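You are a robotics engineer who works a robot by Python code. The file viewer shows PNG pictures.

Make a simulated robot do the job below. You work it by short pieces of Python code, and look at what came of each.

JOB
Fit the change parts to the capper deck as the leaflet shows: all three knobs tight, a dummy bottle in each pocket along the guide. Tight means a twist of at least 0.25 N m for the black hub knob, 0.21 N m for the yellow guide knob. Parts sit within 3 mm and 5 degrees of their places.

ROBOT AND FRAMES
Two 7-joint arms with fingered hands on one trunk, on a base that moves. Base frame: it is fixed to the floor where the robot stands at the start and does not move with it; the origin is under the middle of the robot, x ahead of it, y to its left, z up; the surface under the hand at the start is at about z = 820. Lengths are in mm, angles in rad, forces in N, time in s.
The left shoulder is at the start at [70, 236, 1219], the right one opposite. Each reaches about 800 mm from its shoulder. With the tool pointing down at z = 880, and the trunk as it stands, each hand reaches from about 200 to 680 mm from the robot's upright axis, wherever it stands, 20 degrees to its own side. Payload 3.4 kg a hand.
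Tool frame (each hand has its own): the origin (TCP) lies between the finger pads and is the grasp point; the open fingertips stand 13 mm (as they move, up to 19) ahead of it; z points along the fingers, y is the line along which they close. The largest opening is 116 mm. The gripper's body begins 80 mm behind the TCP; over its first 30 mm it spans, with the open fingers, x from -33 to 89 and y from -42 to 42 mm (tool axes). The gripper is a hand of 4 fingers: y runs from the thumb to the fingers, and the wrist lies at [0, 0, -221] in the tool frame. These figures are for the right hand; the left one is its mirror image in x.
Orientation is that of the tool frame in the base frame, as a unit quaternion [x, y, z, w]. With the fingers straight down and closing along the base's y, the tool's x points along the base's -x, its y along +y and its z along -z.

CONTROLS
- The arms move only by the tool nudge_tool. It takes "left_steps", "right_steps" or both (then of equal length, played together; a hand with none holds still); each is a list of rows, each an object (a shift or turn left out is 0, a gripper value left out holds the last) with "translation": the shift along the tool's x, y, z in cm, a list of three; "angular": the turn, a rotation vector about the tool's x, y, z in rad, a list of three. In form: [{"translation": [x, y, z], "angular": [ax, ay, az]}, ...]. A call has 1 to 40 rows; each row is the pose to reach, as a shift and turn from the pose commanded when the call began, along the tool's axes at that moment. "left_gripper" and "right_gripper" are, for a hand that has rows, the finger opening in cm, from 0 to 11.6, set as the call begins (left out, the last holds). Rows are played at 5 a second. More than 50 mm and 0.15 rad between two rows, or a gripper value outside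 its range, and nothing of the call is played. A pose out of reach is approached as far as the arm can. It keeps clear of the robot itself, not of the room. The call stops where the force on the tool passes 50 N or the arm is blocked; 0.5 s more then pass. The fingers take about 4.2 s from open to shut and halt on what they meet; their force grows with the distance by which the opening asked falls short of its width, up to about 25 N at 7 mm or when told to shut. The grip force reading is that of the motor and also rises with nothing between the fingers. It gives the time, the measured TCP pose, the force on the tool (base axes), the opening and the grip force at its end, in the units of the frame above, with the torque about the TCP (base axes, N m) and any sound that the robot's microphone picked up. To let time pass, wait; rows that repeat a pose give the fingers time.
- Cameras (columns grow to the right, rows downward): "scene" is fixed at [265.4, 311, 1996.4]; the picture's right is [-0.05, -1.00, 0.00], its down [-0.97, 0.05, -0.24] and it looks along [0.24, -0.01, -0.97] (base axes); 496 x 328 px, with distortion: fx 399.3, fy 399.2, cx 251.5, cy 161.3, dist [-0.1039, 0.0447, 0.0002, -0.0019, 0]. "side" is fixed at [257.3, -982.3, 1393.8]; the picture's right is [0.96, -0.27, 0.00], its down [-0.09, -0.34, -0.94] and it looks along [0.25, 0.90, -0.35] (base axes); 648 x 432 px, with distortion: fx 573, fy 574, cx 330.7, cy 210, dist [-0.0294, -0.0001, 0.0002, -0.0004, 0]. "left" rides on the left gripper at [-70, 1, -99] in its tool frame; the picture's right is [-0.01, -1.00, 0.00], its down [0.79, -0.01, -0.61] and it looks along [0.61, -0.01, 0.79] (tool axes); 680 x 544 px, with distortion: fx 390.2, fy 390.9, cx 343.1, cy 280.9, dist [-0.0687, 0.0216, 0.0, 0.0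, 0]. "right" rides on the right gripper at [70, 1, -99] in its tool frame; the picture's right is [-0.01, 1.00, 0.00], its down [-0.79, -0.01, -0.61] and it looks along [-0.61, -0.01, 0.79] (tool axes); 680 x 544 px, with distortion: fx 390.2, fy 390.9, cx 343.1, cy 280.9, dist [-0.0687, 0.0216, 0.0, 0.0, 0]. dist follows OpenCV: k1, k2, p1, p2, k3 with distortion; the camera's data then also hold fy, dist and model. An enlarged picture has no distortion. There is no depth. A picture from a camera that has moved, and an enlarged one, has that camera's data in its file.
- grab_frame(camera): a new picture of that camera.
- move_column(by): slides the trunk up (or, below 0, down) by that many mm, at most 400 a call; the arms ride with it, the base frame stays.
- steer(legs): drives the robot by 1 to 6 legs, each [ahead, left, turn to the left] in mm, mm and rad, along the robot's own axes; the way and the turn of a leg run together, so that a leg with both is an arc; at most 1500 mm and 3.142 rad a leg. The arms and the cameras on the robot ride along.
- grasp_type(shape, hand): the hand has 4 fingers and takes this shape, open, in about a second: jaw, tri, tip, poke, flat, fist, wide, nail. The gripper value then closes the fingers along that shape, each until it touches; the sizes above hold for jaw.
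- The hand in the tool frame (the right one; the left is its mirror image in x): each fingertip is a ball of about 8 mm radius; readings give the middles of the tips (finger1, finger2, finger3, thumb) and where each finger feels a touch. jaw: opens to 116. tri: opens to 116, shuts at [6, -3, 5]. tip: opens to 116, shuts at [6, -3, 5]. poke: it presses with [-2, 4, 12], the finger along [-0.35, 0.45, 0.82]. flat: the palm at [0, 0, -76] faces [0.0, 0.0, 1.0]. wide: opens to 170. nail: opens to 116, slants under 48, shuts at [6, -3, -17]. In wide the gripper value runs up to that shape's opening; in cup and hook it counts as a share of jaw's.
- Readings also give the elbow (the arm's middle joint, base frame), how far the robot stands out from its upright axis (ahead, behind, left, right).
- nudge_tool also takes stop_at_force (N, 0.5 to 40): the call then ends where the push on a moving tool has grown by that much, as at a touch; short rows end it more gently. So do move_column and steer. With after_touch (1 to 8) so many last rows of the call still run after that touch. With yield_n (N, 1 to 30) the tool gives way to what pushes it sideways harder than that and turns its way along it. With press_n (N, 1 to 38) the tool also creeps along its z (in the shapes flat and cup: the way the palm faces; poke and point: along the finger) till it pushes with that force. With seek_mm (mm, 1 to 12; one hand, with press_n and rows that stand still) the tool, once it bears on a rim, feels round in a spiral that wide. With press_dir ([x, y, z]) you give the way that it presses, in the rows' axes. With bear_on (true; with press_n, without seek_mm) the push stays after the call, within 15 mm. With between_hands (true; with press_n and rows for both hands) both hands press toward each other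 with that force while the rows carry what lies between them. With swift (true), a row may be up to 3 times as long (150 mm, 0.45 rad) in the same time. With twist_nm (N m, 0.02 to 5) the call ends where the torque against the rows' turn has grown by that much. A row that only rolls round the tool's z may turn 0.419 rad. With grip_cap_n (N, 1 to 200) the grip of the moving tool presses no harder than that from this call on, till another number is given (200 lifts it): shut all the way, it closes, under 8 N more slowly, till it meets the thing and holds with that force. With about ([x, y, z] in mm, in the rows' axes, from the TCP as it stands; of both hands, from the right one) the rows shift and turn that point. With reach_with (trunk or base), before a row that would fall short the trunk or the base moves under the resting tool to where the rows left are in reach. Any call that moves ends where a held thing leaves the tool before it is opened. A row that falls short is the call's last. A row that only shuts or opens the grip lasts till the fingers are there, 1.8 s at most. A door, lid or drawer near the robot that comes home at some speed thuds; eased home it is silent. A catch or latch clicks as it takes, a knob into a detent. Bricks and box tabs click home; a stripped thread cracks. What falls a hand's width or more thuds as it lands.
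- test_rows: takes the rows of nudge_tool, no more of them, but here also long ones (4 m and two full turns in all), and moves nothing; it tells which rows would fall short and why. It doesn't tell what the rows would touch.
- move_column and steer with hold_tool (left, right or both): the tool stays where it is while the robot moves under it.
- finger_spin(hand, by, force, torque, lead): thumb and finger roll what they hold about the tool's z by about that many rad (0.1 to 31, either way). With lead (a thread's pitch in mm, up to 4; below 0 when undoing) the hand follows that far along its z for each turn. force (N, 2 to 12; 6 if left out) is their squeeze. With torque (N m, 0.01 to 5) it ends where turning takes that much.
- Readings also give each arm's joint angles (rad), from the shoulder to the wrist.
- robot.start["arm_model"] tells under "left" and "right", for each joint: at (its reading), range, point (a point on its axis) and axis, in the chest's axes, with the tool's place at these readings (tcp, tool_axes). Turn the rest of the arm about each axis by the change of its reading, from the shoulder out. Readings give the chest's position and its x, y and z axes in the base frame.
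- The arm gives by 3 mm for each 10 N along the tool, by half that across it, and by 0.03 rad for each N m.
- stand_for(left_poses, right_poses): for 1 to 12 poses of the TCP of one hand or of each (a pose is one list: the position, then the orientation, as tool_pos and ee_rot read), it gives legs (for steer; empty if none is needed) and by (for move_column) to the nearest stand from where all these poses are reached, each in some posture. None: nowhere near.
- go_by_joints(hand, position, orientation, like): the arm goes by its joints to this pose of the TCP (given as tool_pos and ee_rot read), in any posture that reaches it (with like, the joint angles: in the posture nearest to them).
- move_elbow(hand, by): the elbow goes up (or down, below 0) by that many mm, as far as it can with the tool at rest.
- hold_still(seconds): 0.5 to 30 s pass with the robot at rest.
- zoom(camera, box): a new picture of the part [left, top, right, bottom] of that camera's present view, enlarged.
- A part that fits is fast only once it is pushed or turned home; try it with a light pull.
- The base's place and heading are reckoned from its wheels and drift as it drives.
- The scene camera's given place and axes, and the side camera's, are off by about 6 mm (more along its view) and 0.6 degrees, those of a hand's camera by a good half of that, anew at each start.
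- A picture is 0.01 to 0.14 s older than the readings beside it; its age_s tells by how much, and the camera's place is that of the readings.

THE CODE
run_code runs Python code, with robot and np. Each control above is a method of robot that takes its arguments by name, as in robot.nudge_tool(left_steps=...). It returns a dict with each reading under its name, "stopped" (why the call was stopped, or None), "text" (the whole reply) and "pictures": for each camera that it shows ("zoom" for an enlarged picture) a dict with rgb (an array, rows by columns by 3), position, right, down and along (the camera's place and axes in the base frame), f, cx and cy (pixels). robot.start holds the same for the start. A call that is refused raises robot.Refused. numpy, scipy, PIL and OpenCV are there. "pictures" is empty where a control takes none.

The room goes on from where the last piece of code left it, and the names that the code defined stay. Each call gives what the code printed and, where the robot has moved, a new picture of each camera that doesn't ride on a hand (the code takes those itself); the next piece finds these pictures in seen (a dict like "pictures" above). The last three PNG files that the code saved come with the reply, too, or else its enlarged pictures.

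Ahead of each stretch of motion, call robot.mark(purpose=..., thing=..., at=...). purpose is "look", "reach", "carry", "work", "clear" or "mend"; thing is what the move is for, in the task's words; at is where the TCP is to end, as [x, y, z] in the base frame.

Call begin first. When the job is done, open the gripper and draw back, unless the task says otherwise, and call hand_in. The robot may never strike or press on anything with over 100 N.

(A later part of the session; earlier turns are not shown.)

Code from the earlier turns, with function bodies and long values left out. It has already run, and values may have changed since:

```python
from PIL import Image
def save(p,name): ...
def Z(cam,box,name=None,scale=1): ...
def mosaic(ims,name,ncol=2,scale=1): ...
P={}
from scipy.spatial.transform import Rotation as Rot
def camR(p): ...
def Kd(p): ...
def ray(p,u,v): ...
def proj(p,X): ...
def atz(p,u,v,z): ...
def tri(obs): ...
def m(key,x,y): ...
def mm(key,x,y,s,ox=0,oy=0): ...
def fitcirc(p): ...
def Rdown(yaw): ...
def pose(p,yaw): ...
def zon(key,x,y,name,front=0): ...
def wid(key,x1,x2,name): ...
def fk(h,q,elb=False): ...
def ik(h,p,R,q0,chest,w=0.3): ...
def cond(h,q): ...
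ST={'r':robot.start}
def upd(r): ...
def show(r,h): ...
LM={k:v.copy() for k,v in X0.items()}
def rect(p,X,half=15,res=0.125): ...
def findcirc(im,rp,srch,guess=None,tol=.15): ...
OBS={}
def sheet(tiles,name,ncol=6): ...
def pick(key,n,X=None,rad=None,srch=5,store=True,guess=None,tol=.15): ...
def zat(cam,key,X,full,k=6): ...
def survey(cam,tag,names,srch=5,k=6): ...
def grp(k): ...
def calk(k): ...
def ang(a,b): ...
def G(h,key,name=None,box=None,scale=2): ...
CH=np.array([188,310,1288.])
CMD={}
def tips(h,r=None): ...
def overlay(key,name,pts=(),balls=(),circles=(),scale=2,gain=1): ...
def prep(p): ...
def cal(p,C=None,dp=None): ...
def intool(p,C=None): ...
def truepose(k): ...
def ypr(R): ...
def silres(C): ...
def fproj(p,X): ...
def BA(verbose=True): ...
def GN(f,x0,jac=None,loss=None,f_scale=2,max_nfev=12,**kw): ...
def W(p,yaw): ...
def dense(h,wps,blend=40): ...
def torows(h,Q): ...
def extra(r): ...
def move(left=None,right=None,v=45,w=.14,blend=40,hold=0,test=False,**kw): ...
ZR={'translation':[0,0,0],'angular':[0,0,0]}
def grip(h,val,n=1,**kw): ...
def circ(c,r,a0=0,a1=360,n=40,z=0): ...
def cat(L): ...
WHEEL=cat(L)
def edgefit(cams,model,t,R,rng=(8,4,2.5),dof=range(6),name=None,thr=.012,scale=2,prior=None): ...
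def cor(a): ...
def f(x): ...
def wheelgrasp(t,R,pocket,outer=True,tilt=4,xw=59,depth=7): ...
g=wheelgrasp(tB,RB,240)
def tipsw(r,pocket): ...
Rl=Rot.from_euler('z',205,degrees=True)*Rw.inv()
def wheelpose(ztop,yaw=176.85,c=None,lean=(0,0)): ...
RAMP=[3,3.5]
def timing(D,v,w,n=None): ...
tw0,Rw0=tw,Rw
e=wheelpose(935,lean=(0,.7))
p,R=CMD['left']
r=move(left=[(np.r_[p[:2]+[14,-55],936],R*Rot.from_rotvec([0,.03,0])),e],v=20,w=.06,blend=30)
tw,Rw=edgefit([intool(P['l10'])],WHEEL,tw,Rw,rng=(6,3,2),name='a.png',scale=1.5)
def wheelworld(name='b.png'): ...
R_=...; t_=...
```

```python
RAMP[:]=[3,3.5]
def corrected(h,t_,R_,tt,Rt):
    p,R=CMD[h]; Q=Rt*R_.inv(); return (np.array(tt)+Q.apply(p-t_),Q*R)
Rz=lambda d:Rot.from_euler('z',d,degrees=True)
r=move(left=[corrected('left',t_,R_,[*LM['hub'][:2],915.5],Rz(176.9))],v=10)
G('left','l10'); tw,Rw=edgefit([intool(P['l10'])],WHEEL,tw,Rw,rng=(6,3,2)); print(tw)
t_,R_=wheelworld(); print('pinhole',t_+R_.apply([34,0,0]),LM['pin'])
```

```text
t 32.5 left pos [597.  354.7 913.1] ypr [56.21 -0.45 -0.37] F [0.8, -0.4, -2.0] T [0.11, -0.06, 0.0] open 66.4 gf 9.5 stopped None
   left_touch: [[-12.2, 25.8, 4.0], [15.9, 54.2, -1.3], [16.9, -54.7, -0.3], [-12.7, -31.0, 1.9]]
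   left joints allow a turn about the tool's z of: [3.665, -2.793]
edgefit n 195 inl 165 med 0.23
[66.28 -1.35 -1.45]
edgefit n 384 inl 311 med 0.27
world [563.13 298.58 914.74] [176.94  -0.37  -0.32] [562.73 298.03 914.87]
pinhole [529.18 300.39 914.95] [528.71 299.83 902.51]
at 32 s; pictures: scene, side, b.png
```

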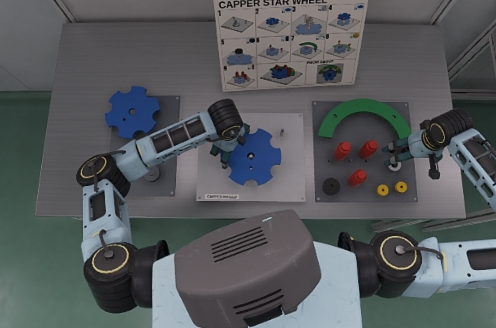

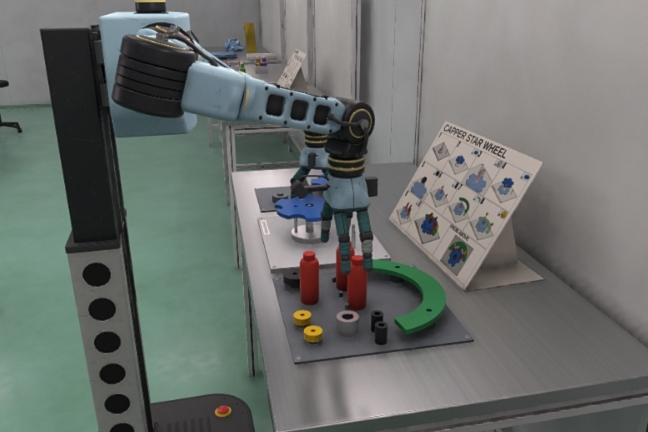

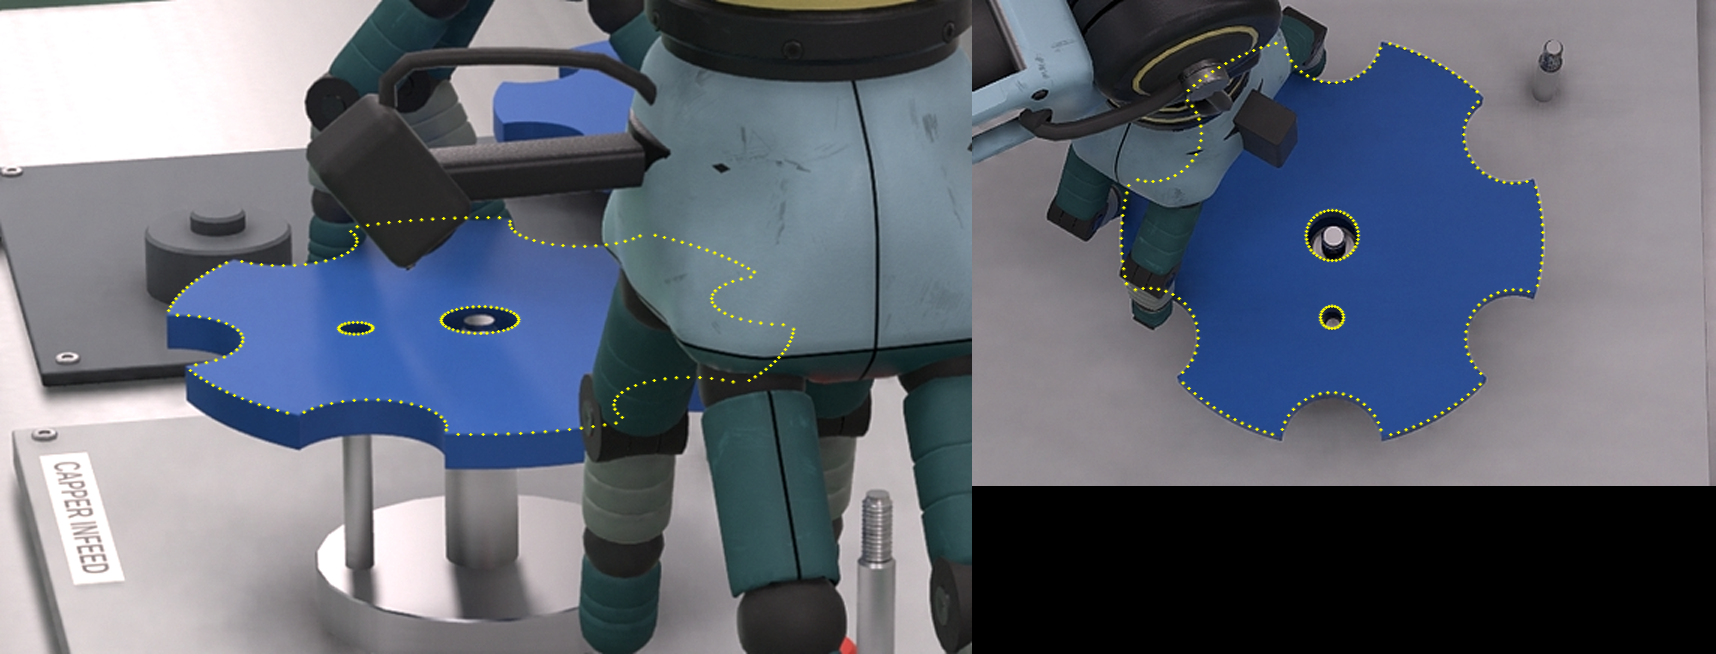

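```python
c=LM['hub'][:2]+[.08,.1]
r=move(left=[corrected('left',t_,R_,[*c,913],Rz(176.9)),corrected('left',t_,R_,[*c,855.5],Rz(176.9))],v=5,blend=1,stop_at_force=5)
G('left','l10'); tw,Rw=edgefit([intool(P['l10'])],WHEEL,tw,Rw,rng=(6,3,2),name='a.png',scale=1.2); print(tw)
t_,R_=wheelworld()
```

```text
t 36.1 left pos [597.6 355.5 855.3] ypr [56.37 -0.48 -1.04] F [-0.3, 0.0, 0.0] T [0.08, -0.04, 0.05] open 66.5 gf 9.6 stopped None
   left_touch: [[-13.0, 26.4, 4.4], [15.8, 54.1, -1.1], [16.6, -55.1, -0.1], [-13.7, -31.5, 2.4]]
   left joints allow a turn about the tool's z of: [3.84, -2.793]
edgefit n 185 inl 145 med 0.22
[65.84 -1.28 -2.13]
edgefit n 396 inl 316 med 0.31
world [562.95 298.14 856.37] [176.85  -0.08   0.31] [562.73 298.03 914.87]
at 36 s; pictures: scene, side, a.png, b.png
```

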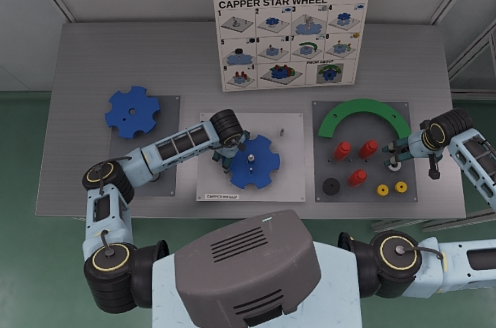

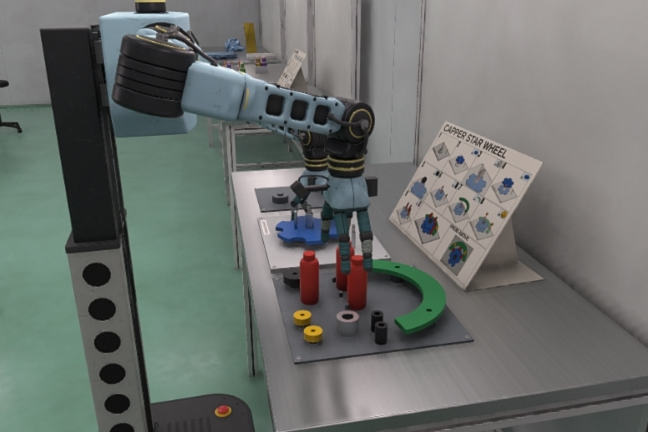

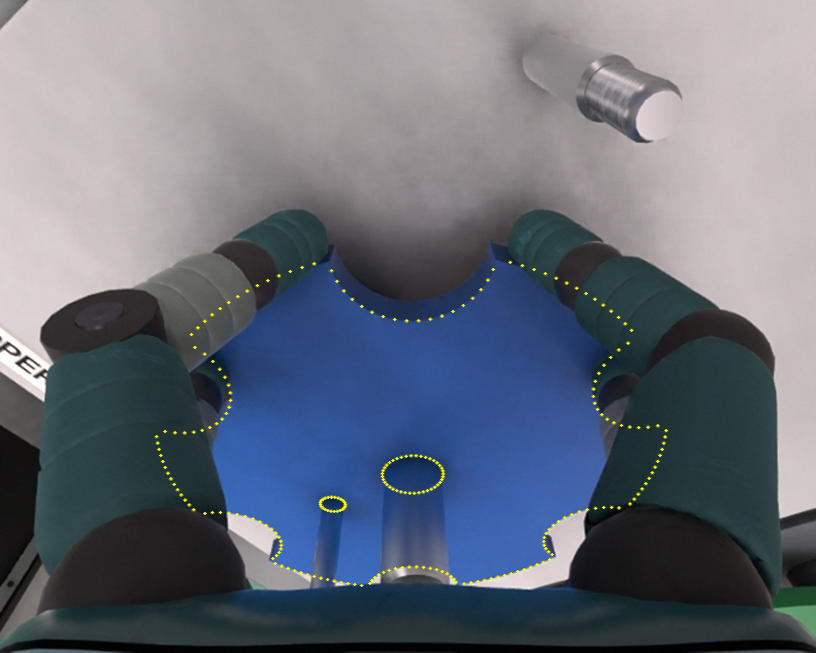

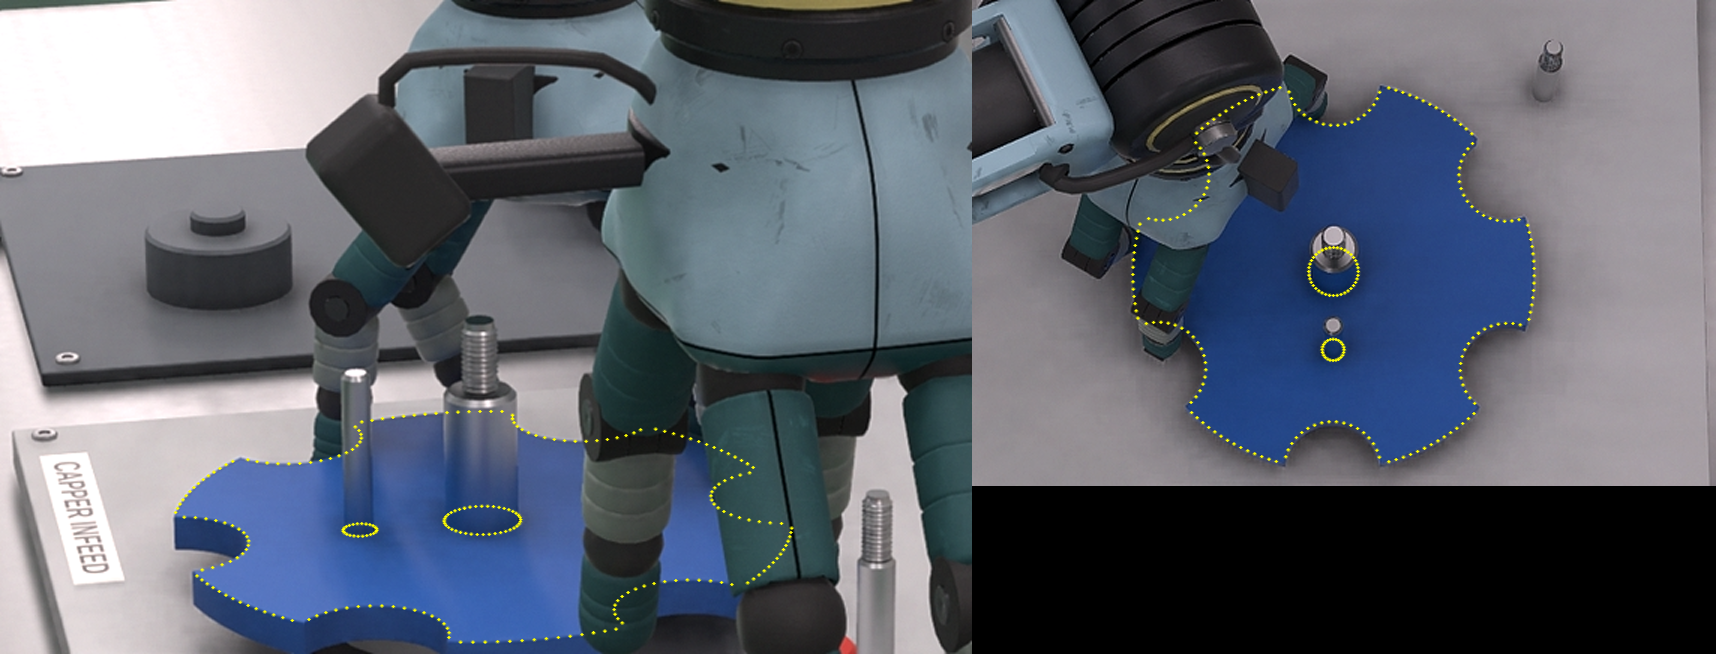

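```python
for k in [k for k in OBS if k[1] in('b1','b2','b3') and k[0].startswith(('D1','r0c','r0d'))]: pass
T=survey('right','r2',['sp','sl1','sl2','gR','RtFR','y2'],3,k=4); sheet(T,'a.png'); BA(['sp','sl1','sl2','hub','kB']); o,R=truepose('r2_sp'); print(o,ypr(R),CMD['right'][0])
tA,RA=LM['whA'].copy(),Rz(136.85)
gA=wheelgrasp(tA,RA,300,depth=8); print(gA[0],ypr(gA[1]))
q,e=ik('left',*gA,np.array(ST['r']['left_joint angles']),CH); print(q,e)
robot.mark(purpose='clear',thing='lower star wheel',at=[597,355,940])
r=upd(robot.nudge_tool(left_steps=[ZR]*2,right_steps=[ZR]*2,left_gripper=12.6,right_gripper=4.4)); show(r,'left'); show(r,'right'); extra(r); print(r['left_fingertips'])
p,R=CMD['left']
move(left=[(p+[0,0,85],R),(gA[0]+[0,0,60],gA[1]),gA],test=True)
Image.fromarray(P['r2']['rgb']).save('b.png')
```

```text
rms 0.62 [('r0b', 'b3', 2.6), ('D1_b3', 'b3', 1.7), ('s1', 'postR', 1.4)]
left [ 1.31  1.24 -1.59] [-3.97 -3.34 -0.62] sd [0.37 0.44 0.66]
right [ 2.17  0.25 -0.99] [ 2.   -0.65  2.24] sd [0.36 0.46 0.68]
hub [562.53 298.17 915.02] [0.47 0.49 0.77]
kB [476.56  67.8  853.66] [0.67 0.66 0.85]
sl1 [ 583.43 -137.85  859.41] [0.88 0.84 0.93]
sl2 [ 577.51 -175.77  859.44] [0.92 0.89 0.95]
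sp [ 531.45 -127.06  855.89] [0.86 0.83 0.92]
[ 525.91 -126.04  986.29] [0.07 0.25 0.04] [ 526. -124.  985.]
[751.69 710.74 853.78] [76.85 -4.    0.  ]
[ 0.98  0.63 -1.1   0.75 -2.03  1.28 -0.15] 0.0019905869494505008
t 38.0 left pos [597.5 355.5 855.4] ypr [56.36 -0.33 -1.09] F [-0.1, -0.1, -0.2] T [0.01, -0.03, 0.01] open 128.4 gf 0.0 stopped None
t 38.0 right pos [ 525.4 -126.5  986.6] ypr [0.   0.11 0.  ] F [0.7, -0.1, 0.0] T [0.02, -0.01, 0.01] open 43.7 gf 0.1 stopped None
   left_mean force: [0.15, -0.06, 0.01]
   right_mean force: [0.09, 0.06, -0.03]
   left joints allow a turn about the tool's z of: [3.84, -2.793]
   right joints allow a turn about the tool's z of: [4.189, -1.745]
[[-19.1, 71.7, 1.7], [19.2, 70.1, 1.7], [18.6, -70.0, 2.4], [-19.3, -71.5, 2.5]]
14 every row is in reach
left fingertips at the last pose, as now bent (base frame): [[687.0, 746.0, 853.0], [679.0, 709.0, 851.0], [815.0, 677.0, 851.0], [825.0, 713.0, 854.0]]
at 38 s; pictures: scene, side, a.png, b.png
```

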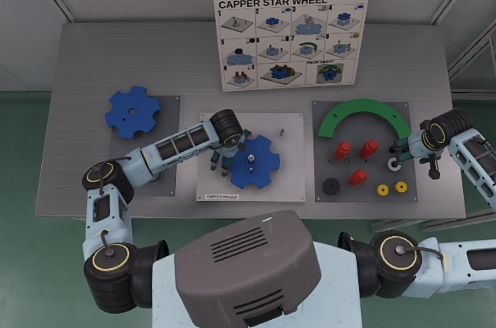

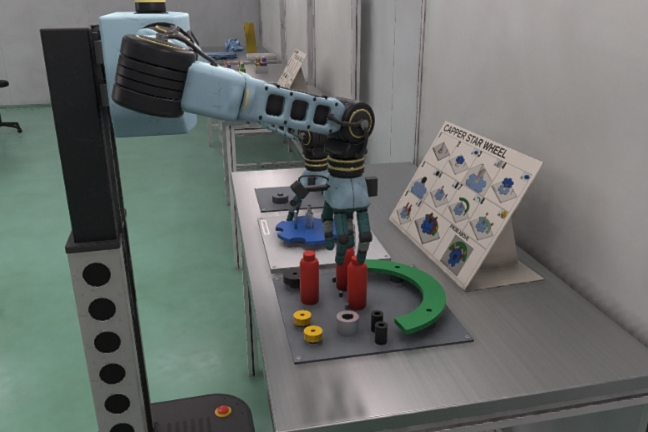

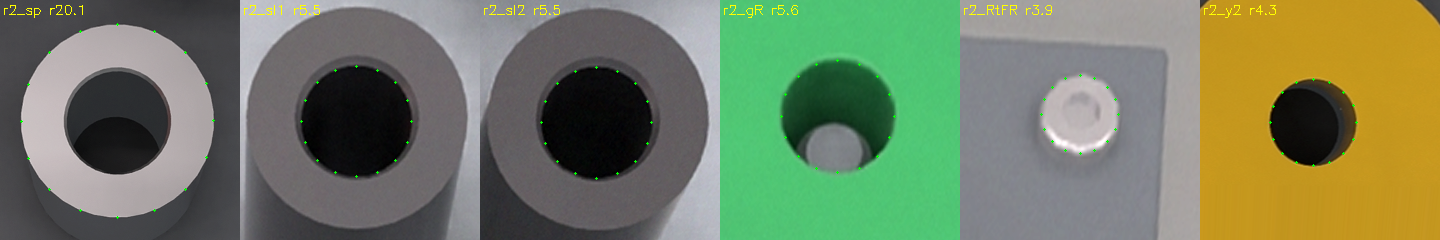

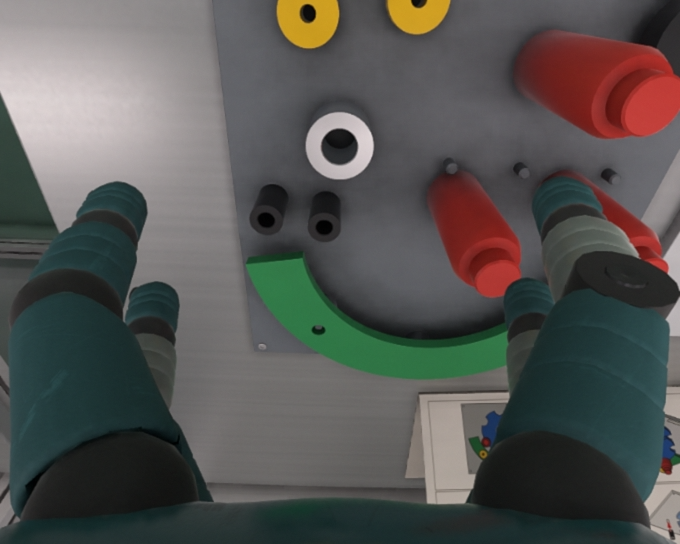

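```python
def sync(h,k=None,wp=1,wr=.5):
    if k: o,R=truepose(k)
    else: o,R=np.array(ST['r'][h+'_tool_pos']),Rot.from_quat(ST['r'][h+'_ee_rot'])
    p,Rc=CMD[h]; CMD[h]=(p+wp*(o-p),Rot.from_rotvec(wr*(R*Rc.inv()).as_rotvec())*Rc)
sync('right','r2_sp'); sync('left',wp=.7)
p,R=CMD['left']; s=LM['sp']
robot.mark(purpose='reach',thing='spacer',at=[float(s[0]),float(s[1]),850])
r=move(left=[(p+[0,0,90],R),(gA[0]+[0,0,45],gA[1])],right=[W([s[0],s[1],900],12),W([s[0],s[1],850],12)],blend=25)
print(r['right_fingertips'])
G('right','r3','a.png',scale=1.3);G('left','l11','b.png',scale=1.3);
```

```text
t 41.8 left pos [753.  709.9 898.9] ypr [76.52 -3.76 -0.05] F [-0.1, 0.1, -0.1] T [0.01, 0.01, -0.01] open 128.5 gf 0.1 stopped None
t 41.8 right pos [ 529.3 -125.9  850.5] ypr [12.17  0.1   0.13] F [0.1, 0.9, -0.6] T [0.0, 0.02, -0.02] open 44.2 gf 0.0 stopped None
   left joints allow a turn about the tool's z of: [2.967, -3.142]
   right joints allow a turn about the tool's z of: [4.363, -1.571]
[[18.8, 29.6, 5.0], [-19.1, 29.9, 5.2], [-18.2, -31.2, 4.9], [19.4, -29.3, 4.1]]
at 42 s; pictures: scene, side, a.png, b.png
```

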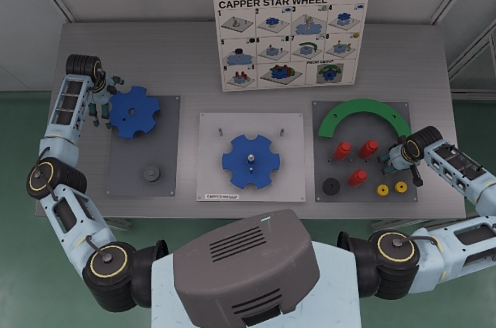

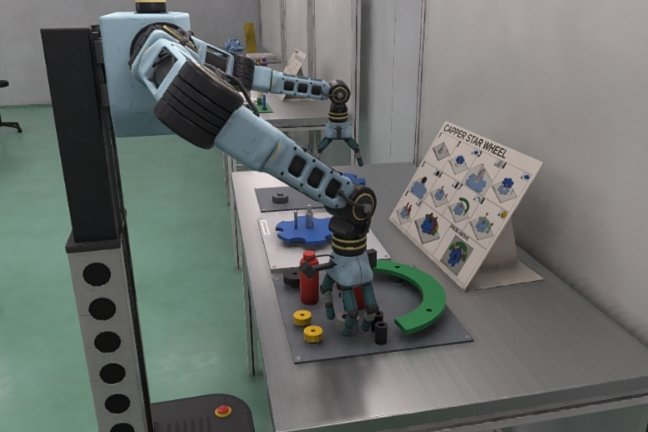

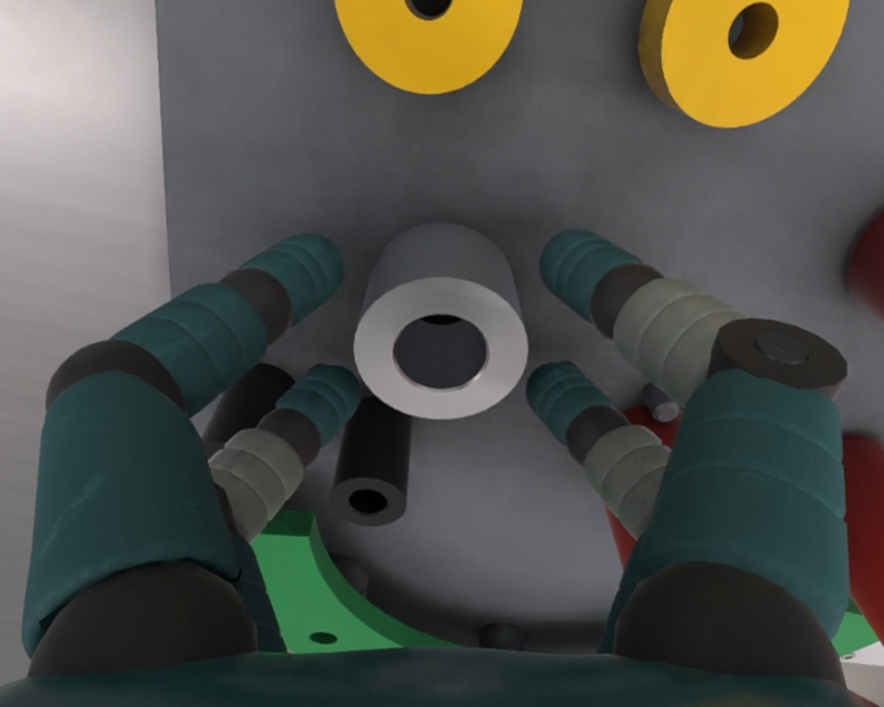

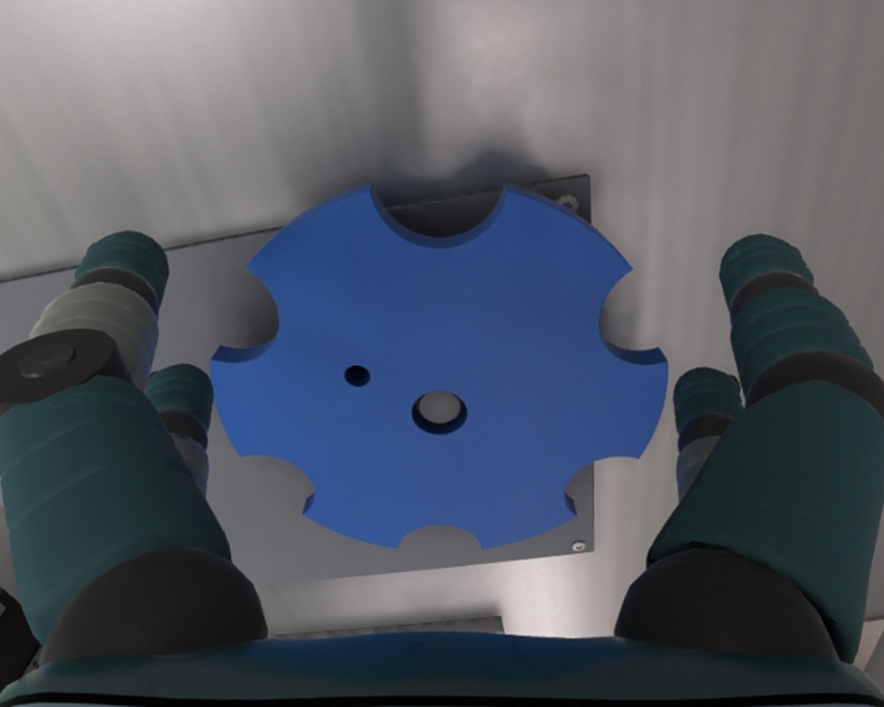

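```python
T=[pick('r3',n,srch=3)[0] for n in ['sp','y1','gR','sl1']]+[pick('l11',n,srch=3)[0] for n in ['whA','whApin','LtrayFR']]; BA(['sp','whA','hub'])
for k in('r3','l11'): o,R=truepose(k); print(o,ypr(R))
sync('right','r3'); sync('left','l11')
def cylmodel(camo,secs,holes=()):
    L=[]; a=np.degrees(np.arctan2(camo[1],camo[0])); d=np.hypot(camo[0],camo[1])
    for r_,z0,z1,top in secs:
        b=np.degrees(np.arccos(r_/d))
        if top: L.append(circ((0,0),r_,n=48,z=z0))
        L.append(circ((0,0),r_,a-b+8,a+b-8,22,z=z1))
        for s in(-1,1):
            t=np.radians(a+s*b); zz=np.linspace(z0,z1,12)[1:-1]; L.append((np.c_[np.full(10,r_*np.cos(t)),np.full(10,r_*np.sin(t)),zz],np.tile([0,0,1.],(10,1))))
    for r_,z in holes: L.append(circ((0,0),r_,n=24,z=z))
    return cat(L)
FLIP=Rot.from_quat([0,1,0,0])
def cylfit(p,secs,holes,t,R,**kw):
    return edgefit([p],cylmodel(R.inv().apply(p['position']-np.array(t,float)),secs,holes),t,R,**kw)
r=grip('right',1.2,n=2,grip_cap_n=10)
G('right','r4',box=[200,140,480,364])
SP=[(20,0,-30,True)]
ts,Rs=cylfit(intool(P['r4']),SP,[],[0,0,-5.5],FLIP,rng=(14,7,4,3),dof=range(5),name='a.png',scale=1.3); print(ts,Rs.apply([0,0,-1])*100)
```

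```text
rms 0.6 [('r0b', 'b3', 2.6), ('D1_b3', 'b3', 1.7), ('s1', 'postR', 1.4)]
left [ 1.41  1.21 -1.61] [-4.26 -4.07 -0.31] sd [0.36 0.43 0.66]
right [ 2.16  0.44 -0.96] [ 3.49 -0.78  3.19] sd [0.34 0.44 0.68]
hub [562.09 298.33 915.22] [0.4  0.43 0.73]
whA [738.11 653.41 855.18] [0.51 0.53 0.87]
sp [ 530.51 -126.52  856.05] [0.68 0.61 0.83]
[ 531.47 -126.16  850.16] [12.13  0.14  0.18]
[753.42 710.05 899.6 ] [76.58 -3.78  0.01]
t 42.8 right pos [ 529.4 -126.   850.3] ypr [12.17  0.1   0.13] F [-0.3, 0.5, 0.0] T [-0.01, -0.01, 0.01] open 21.9 gf 7.3 stopped None
[[19.4, 16.7, 3.8], [-19.2, 16.4, 4.8], [-19.1, -17.3, 4.5], [18.5, -16.4, 4.0]]
   left_mean force: [-0.11, 0.16, -0.03]
   right_mean force: [-0.16, -0.24, -0.2]
   right_touch: [[14.6, 13.2, 4.5], [-13.6, 13.3, 3.8], [-15.1, -12.5, 3.6], [13.6, -13.8, 3.5]]
   right joints allow a turn about the tool's z of: [4.363, -1.571]
edgefit n 78 inl 69 med 0.2
[ 0.28  0.18 -6.54] [  0.23  -0.52 100.  ]
at 43 s; pictures: scene, side, a.png
```

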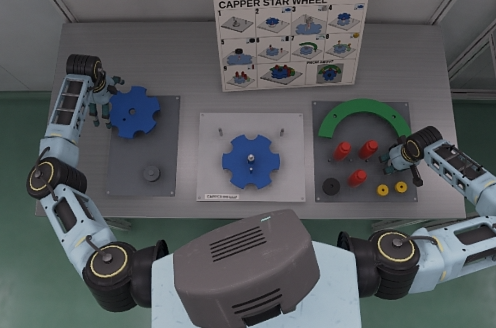

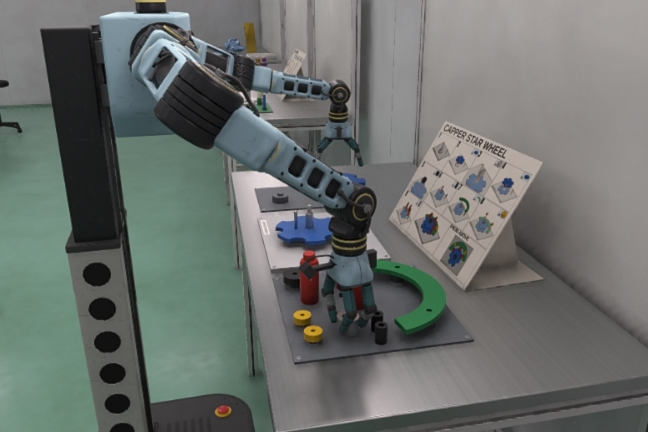

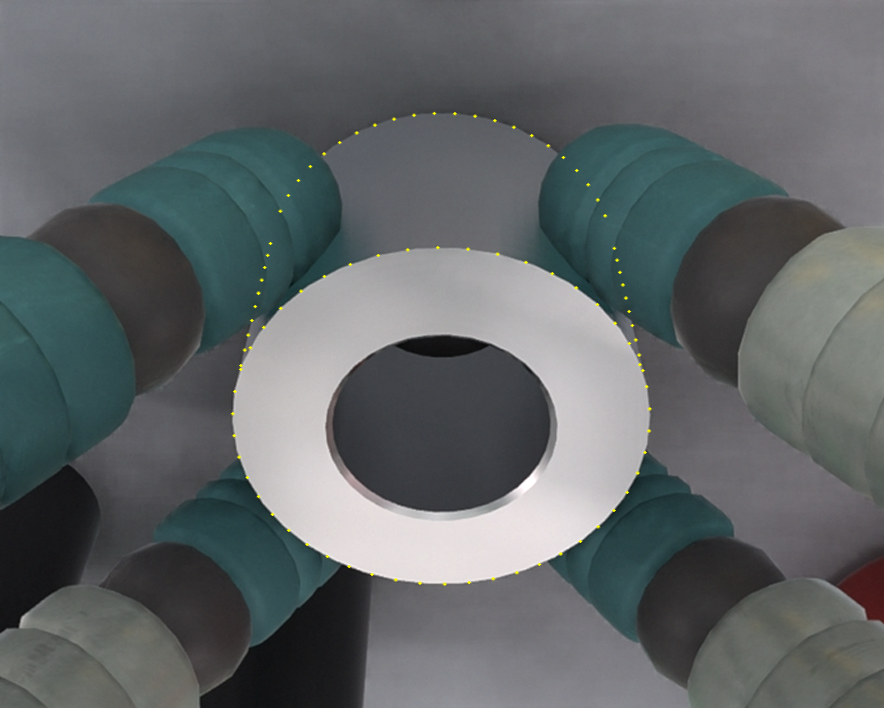

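```python
G('side','t4',box=[256,190,364,262]); G('scene','t5',box=[200,122,305,192])
W1=edgefit([calk('t4'),calk('t5')],WHEEL,[*LM['hub'][:2],856.5],Rz(176.85),rng=(5,3,2)); print(W1[0],W1[1].as_euler('ZYX',degrees=True))
H=LM['hub']; p,R=CMD['right']
robot.mark(purpose='carry',thing='spacer',at=[float(H[0]),float(H[1]),880])
r=move(right=[W([p[0],p[1],985],12),W([H[0],H[1],965],-3),W([H[0],H[1],923],-3)],v=40,blend=22)
G('right','r5','a.png',scale=1.3)
G('right','r5_z',box=[200,140,480,364]); ts,Rs=cylfit(intool(P['r5_z']),SP,[],ts,Rs,rng=(7,4,3),dof=range(5)); print(ts,Rs.apply([0,0,-1])*100)
def locate(h,key,model,Wp,name=None,rng=(8,4,2.5)):
    p,R=CMD[h]; t,Q=edgefit([intool(P[key])],model,R.inv().apply(Wp[0]-p),R.inv()*Wp[1],name=name,rng=rng,scale=1.3)
    Rt=Wp[1]*Q.inv(); o=Wp[0]-Rt.apply(t); print('tool by vision',o,ypr(Rt),'cmd',p,ypr(R)); return o,Rt
o,Rt=locate('right','r5',WHEEL,W1,'a.png'); print('bottom',o+Rt.apply(ts+Rs.apply([0,0,-30])),H)
```

```text
edgefit n 429 inl 375 med 0.27
[562.28 298.67 856.49] [176.69  -0.08   0.05]
t 47.7 right pos [562.6 298.4 920.1] ypr [-2.86 -0.01 -0.23] F [0.0, 0.0, -0.9] T [0.01, 0.0, -0.01] open 21.6 gf 9.5 stopped None
   right_touch: [[15.3, 12.0, 3.6], [-14.0, 12.8, 4.0], [-15.3, -12.7, 3.9], [15.1, -13.4, 3.7]]
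   right joints allow a turn about the tool's z of: [3.665, -2.967]
edgefit n 75 inl 65 med 0.23
[ 0.23  0.09 -6.84] [  0.08   0.02 100.  ]
edgefit n 155 inl 108 med 0.4
tool by vision [562.56 297.89 921.4 ] [-3.15  0.01 -0.16] cmd [562.09 298.33 923.  ] [-3.  0.  0.]
bottom [562.31 297.94 898.24] [562.09 298.33 915.22]
at 48 s; pictures: scene, side, a.png
```

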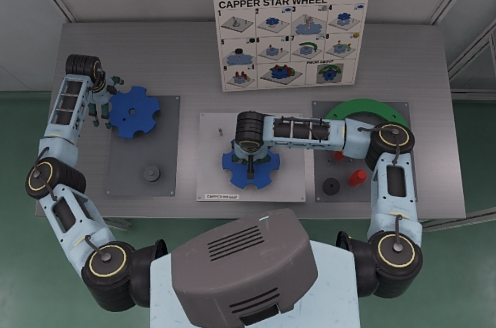

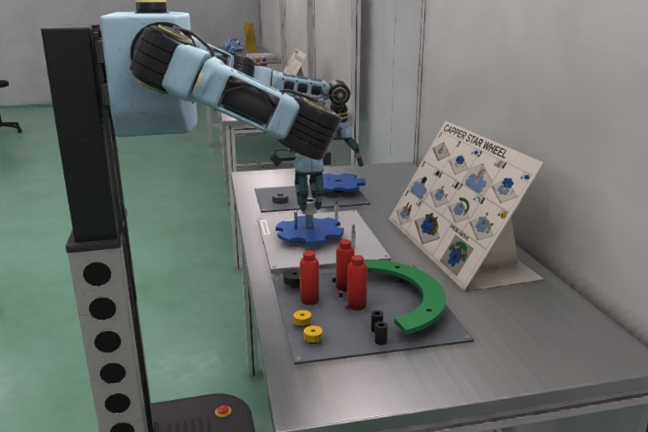

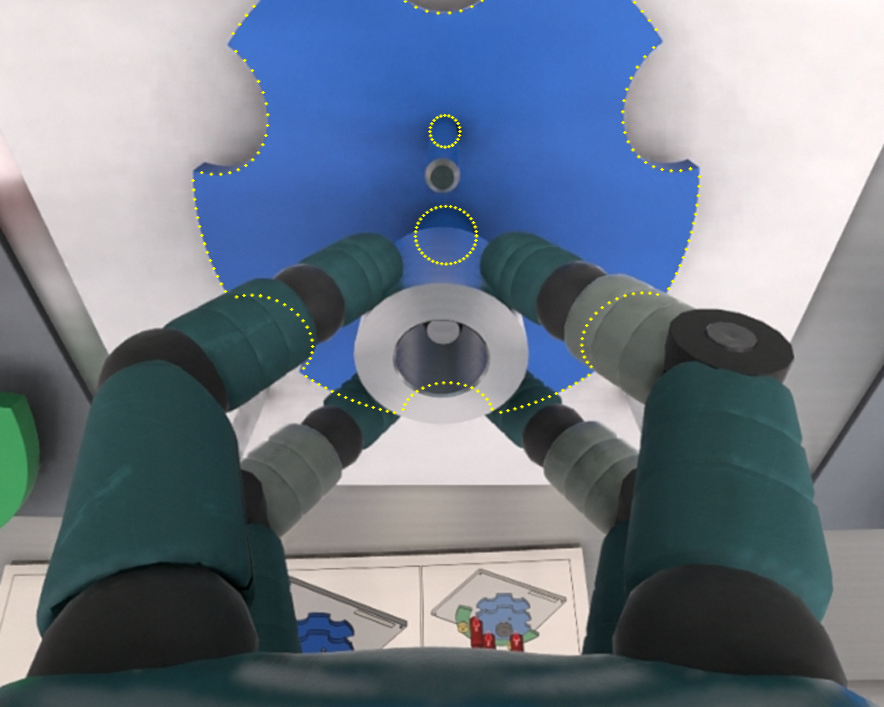

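```python
CMD['right']=(o,Rdown(np.radians(-3)))
c=o[:2]+(H[:2]-np.array([562.31,297.94]))
r=move(right=[W([*c,920],-3),W([*c,879.2],-3)],v=5,blend=1,stop_at_force=6)
G('right','r5','a.png',scale=1.3)
o,Rt=locate('right','r5',WHEEL,W1)
G('right','r5_z',box=[200,140,480,364]); ts,Rs=cylfit(intool(P['r5_z']),SP,[],ts,Rs,rng=(7,4,3),dof=range(5)); print('top',o+Rt.apply(ts))
```

```text
t 50.5 right pos [561.5 297.1 879.2] ypr [-2.86 -0.01 -0.23] F [1.2, -0.1, 2.2] T [0.02, 0.0, -0.01] open 21.9 gf 10.3 stopped None
   right_touch: [[14.5, 11.0, 4.1], [-14.1, 13.3, 4.0], [-15.5, -13.0, 4.3], [13.6, -12.7, 4.1]]
   right joints allow a turn about the tool's z of: [3.84, -2.967]
edgefit n 164 inl 114 med 0.38
tool by vision [562.03 298.58 880.  ] [-3.03  0.22 -0.18] cmd [562.35 298.28 879.2 ] [-3.  0.  0.]
edgefit n 74 inl 61 med 0.2
top [561.9  298.69 887.1 ]
at 51 s; pictures: scene, side, a.png
```

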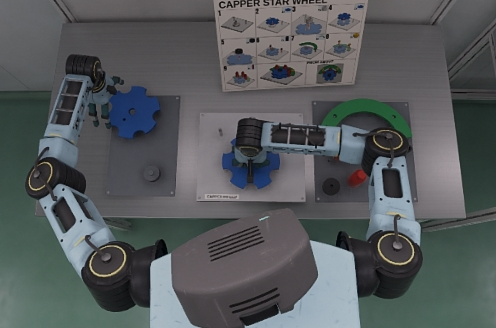

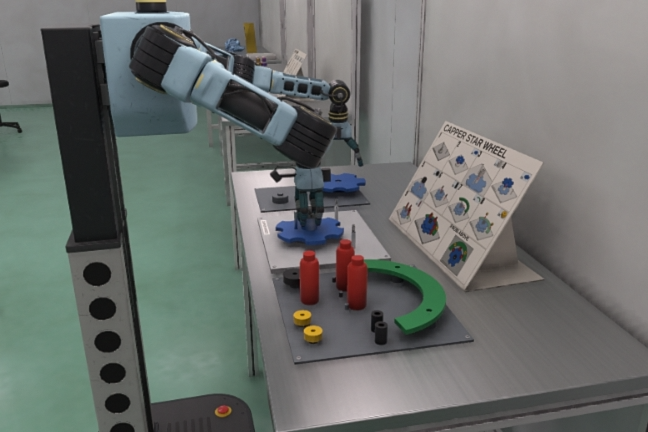

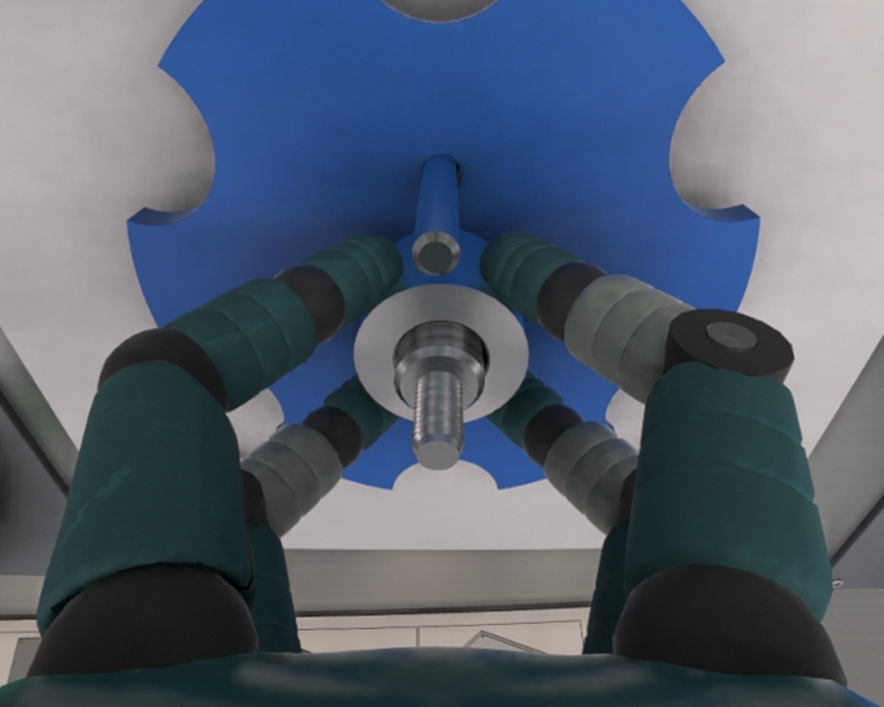

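```python
T=[pick('r5_z',n,srch=3)[0] for n in ['hub','pin']]; BA(['hub','pin','kB','whA']); sync('right','r5_z')
robot.mark(purpose='clear',thing='spacer',at=[float(H[0]),float(H[1]),950])
r=grip('right',5.4)
K_=LM['kB']; p,R=CMD['right']
gA=wheelgrasp(LM['whA'],Rz(136.85),300,depth=8,xw=61.5)
robot.mark(purpose='reach',thing='upper star wheel',at=[float(x) for x in gA[0]])
r=move(right=[W([p[0],p[1],960],-3),W([K_[0],K_[1],945],-50),W([K_[0],K_[1],885],-50)],left=[gA],blend=22)
G('left','l12'); tw,Rw=edgefit([intool(P['l12'])],WHEEL,gA[1].inv().apply(LM['whA']-gA[0]),gA[1].inv()*Rz(136.85),name='a.png',scale=1.2)
print(tw); print(tipsw(r,300))
G('right','r6','b.png',scale=1.2);
```

```text
rms 0.6 [('r0b', 'b3', 2.6), ('D1_b3', 'b3', 1.7), ('s1', 'postR', 1.3)]
left [ 1.4   1.22 -1.6 ] [-4.18 -4.02 -0.29] sd [0.36 0.43 0.66]
right [ 2.17  0.43 -1.01] [ 3.38 -0.84  3.09] sd [0.34 0.44 0.67]
hub [562.13 298.29 915.2 ] [0.39 0.39 0.72]
pin [528.16 300.19 902.89] [0.39 0.41 0.74]
kB [475.92  68.21 853.93] [0.53 0.49 0.78]
whA [738.16 653.38 855.15] [0.5  0.52 0.85]
t 51.7 right pos [561.3 297.2 878.7] ypr [-2.86 -0.01 -0.23] F [0.0, -0.1, 0.1] T [0.01, -0.01, 0.0] open 54.4 gf 0.1 stopped None
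[[18.1, 35.2, 4.6], [-18.8, 35.5, 4.4], [-19.2, -34.5, 4.7], [18.8, -34.4, 4.7]]
   left_mean force: [0.04, 0.2, -0.04]
   right_mean force: [0.38, -0.35, 1.04]
   right joints allow a turn about the tool's z of: [3.84, -2.967]
t 55.4 left pos [752.5 712.3 852.5] ypr [77.   -4.08 -0.02] F [-0.4, 0.6, -0.1] T [-0.05, 0.0, 0.03] open 128.5 gf 0.0 stopped None
t 55.4 right pos [473.4  68.7 885.3] ypr [-49.9   -0.1   -0.21] F [0.5, 0.0, -0.5] T [0.0, -0.04, 0.01] open 54.1 gf 0.1 stopped None
   left joints allow a turn about the tool's z of: [2.793, -3.142]
   right joints allow a turn about the tool's z of: [2.618, -3.491]
edgefit n 220 inl 176 med 0.24
[60.3   0.41 -7.29]
[[ 79.28  71.92  -3.09]
 [ 41.09  70.04  -5.79]
 [ 42.82 -70.05  -7.01]
 [ 80.64 -71.27  -4.45]]
at 55 s; pictures: scene, side, a.png, b.png
```

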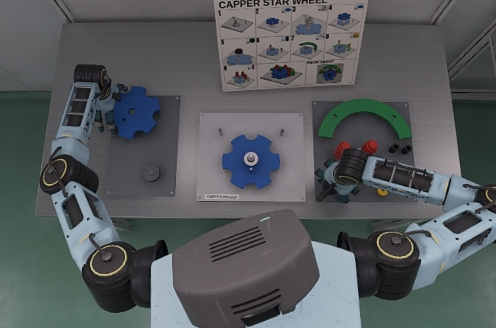

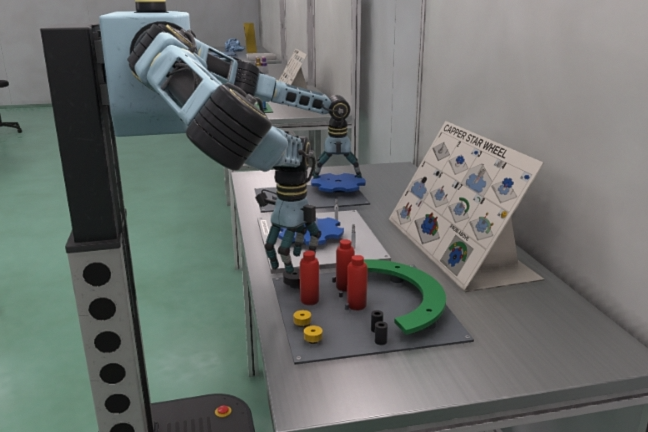

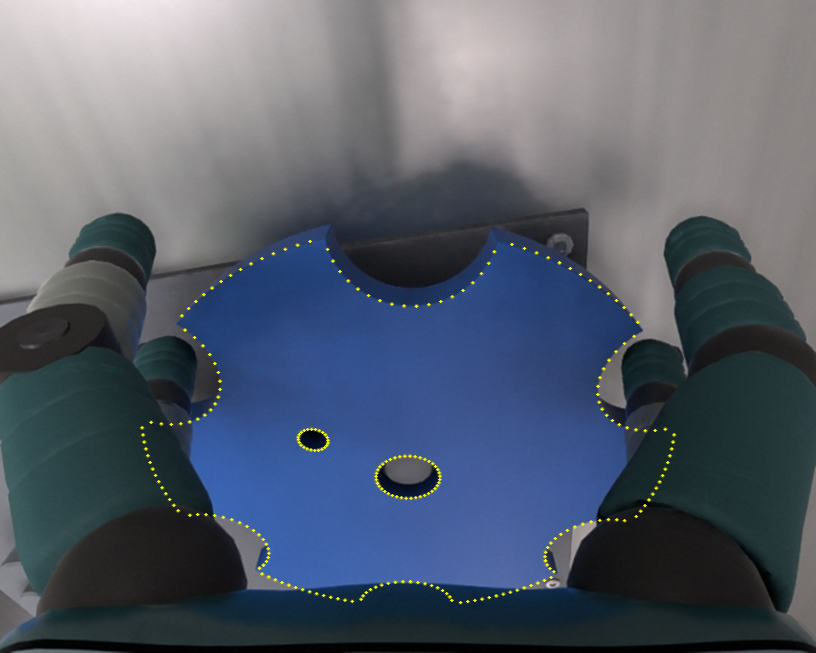

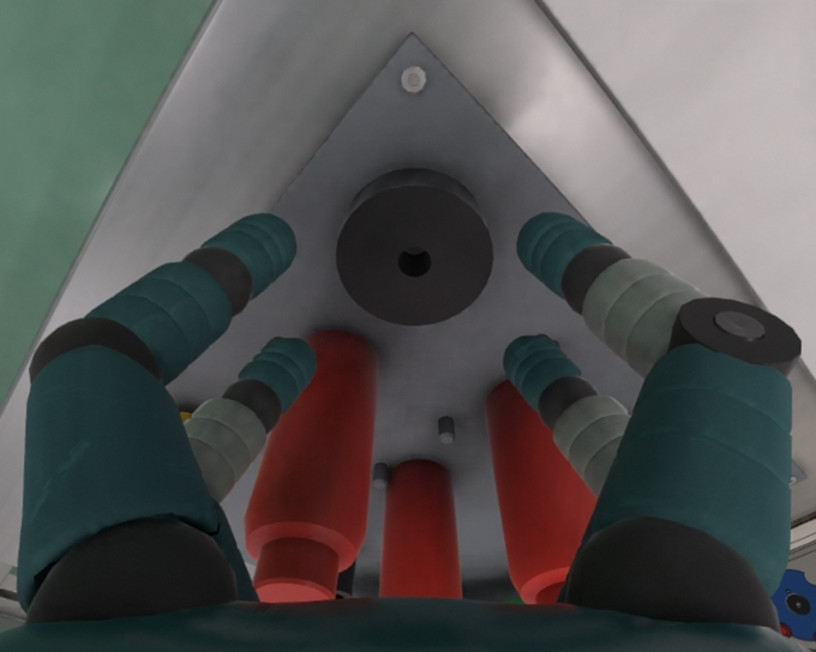

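```python
p,R=CMD['left']; d=Rz(76.85).apply([3.2,0,0])
Q=[np.r_[p+d*np.clip((i-4)/7,0,1)+[0,0,1e-3*i],0,0,0] for i in range(13)]
r=upd(robot.nudge_tool(left_steps=torows('left',Q),left_gripper=6.4,grip_cap_n=200)); CMD['left']=(p+d,R); show(r,'left'); extra(r)
G('left','l13'); tw,Rw=edgefit([intool(P['l13'])],WHEEL,tw+[5,0,0],Rw,rng=(6,3,2),name='a.png',scale=1.2)
print(tw); print(tipsw(r,300))
```

```text
t 59.2 left pos [751.4 715.5 850.3] ypr [76.99 -4.06  0.14] F [0.0, 0.3, -0.3] T [0.08, 0.01, 0.01] open 68.9 gf 17.6 stopped None
   left_touch: [[-12.4, 33.6, 3.4], [19.3, 52.3, -2.1], [18.6, -55.9, -4.6], [-14.9, -34.4, 1.6]]
   left joints allow a turn about the tool's z of: [2.793, -3.316]
edgefit n 174 inl 124 med 0.35
[62.8  -0.61 -8.06]
[[ 81.59  37.43  -6.99]
 [ 44.07  59.09  -8.97]
 [ 44.86 -58.61  -8.45]
 [ 84.3  -33.25  -5.86]]
at 59 s; pictures: scene, side, a.png
```

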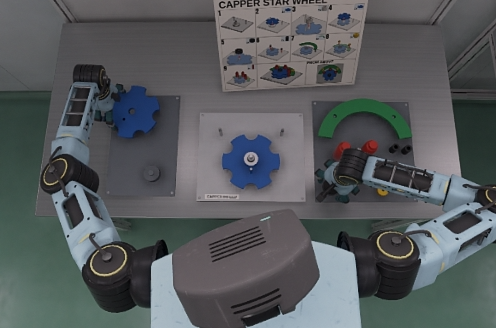

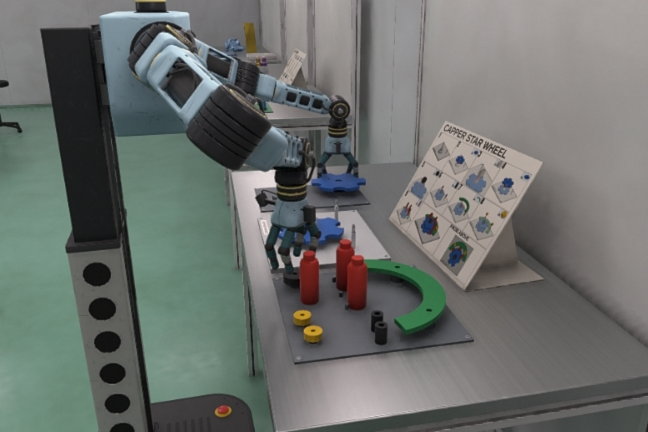

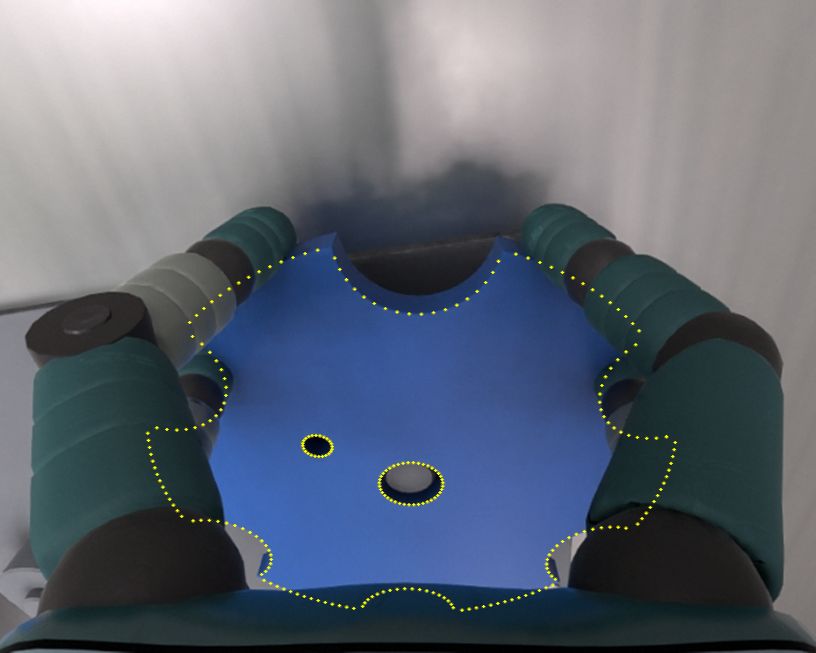

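```python
robot.mark(purpose='carry',thing='upper star wheel',at=[533,356,893])
tw0,Rw0=tw,Rw; p,R=CMD['left']
r=move(left=[(p+[0,0,15],R)],v=4)
G('left','l13'); tw,Rw=edgefit([intool(P['l13'])],WHEEL,tw+[.5,0,2],Rot.from_rotvec([0,-.02,0])*Rw,rng=(6,3,2),name='a.png',scale=1.2)
print(tw,np.degrees((Rw*Rw0.inv()).as_rotvec())); print(tipsw(r,300))
```

```text
t 61.0 left pos [753.3 715.4 866.2] ypr [76.99 -4.39  0.17] F [-0.3, -0.4, -1.5] T [0.12, -0.03, -0.04] open 68.9 gf 17.3 stopped None
   left_touch: [[-14.1, 34.4, 4.0], [17.7, 52.8, -2.0], [18.1, -55.2, -3.9], [-14.9, -34.9, 4.0]]
   left joints allow a turn about the tool's z of: [2.793, -3.142]
edgefit n 182 inl 146 med 0.29
[62.53 -0.68 -7.89] [ 0.23 -0.53 -0.08]
[[ 81.27  37.44  -7.45]
 [ 43.76  59.15  -9.  ]
 [ 44.44 -58.56  -8.96]
 [ 83.92 -33.25  -6.64]]
at 61 s; pictures: scene, side, a.png
```

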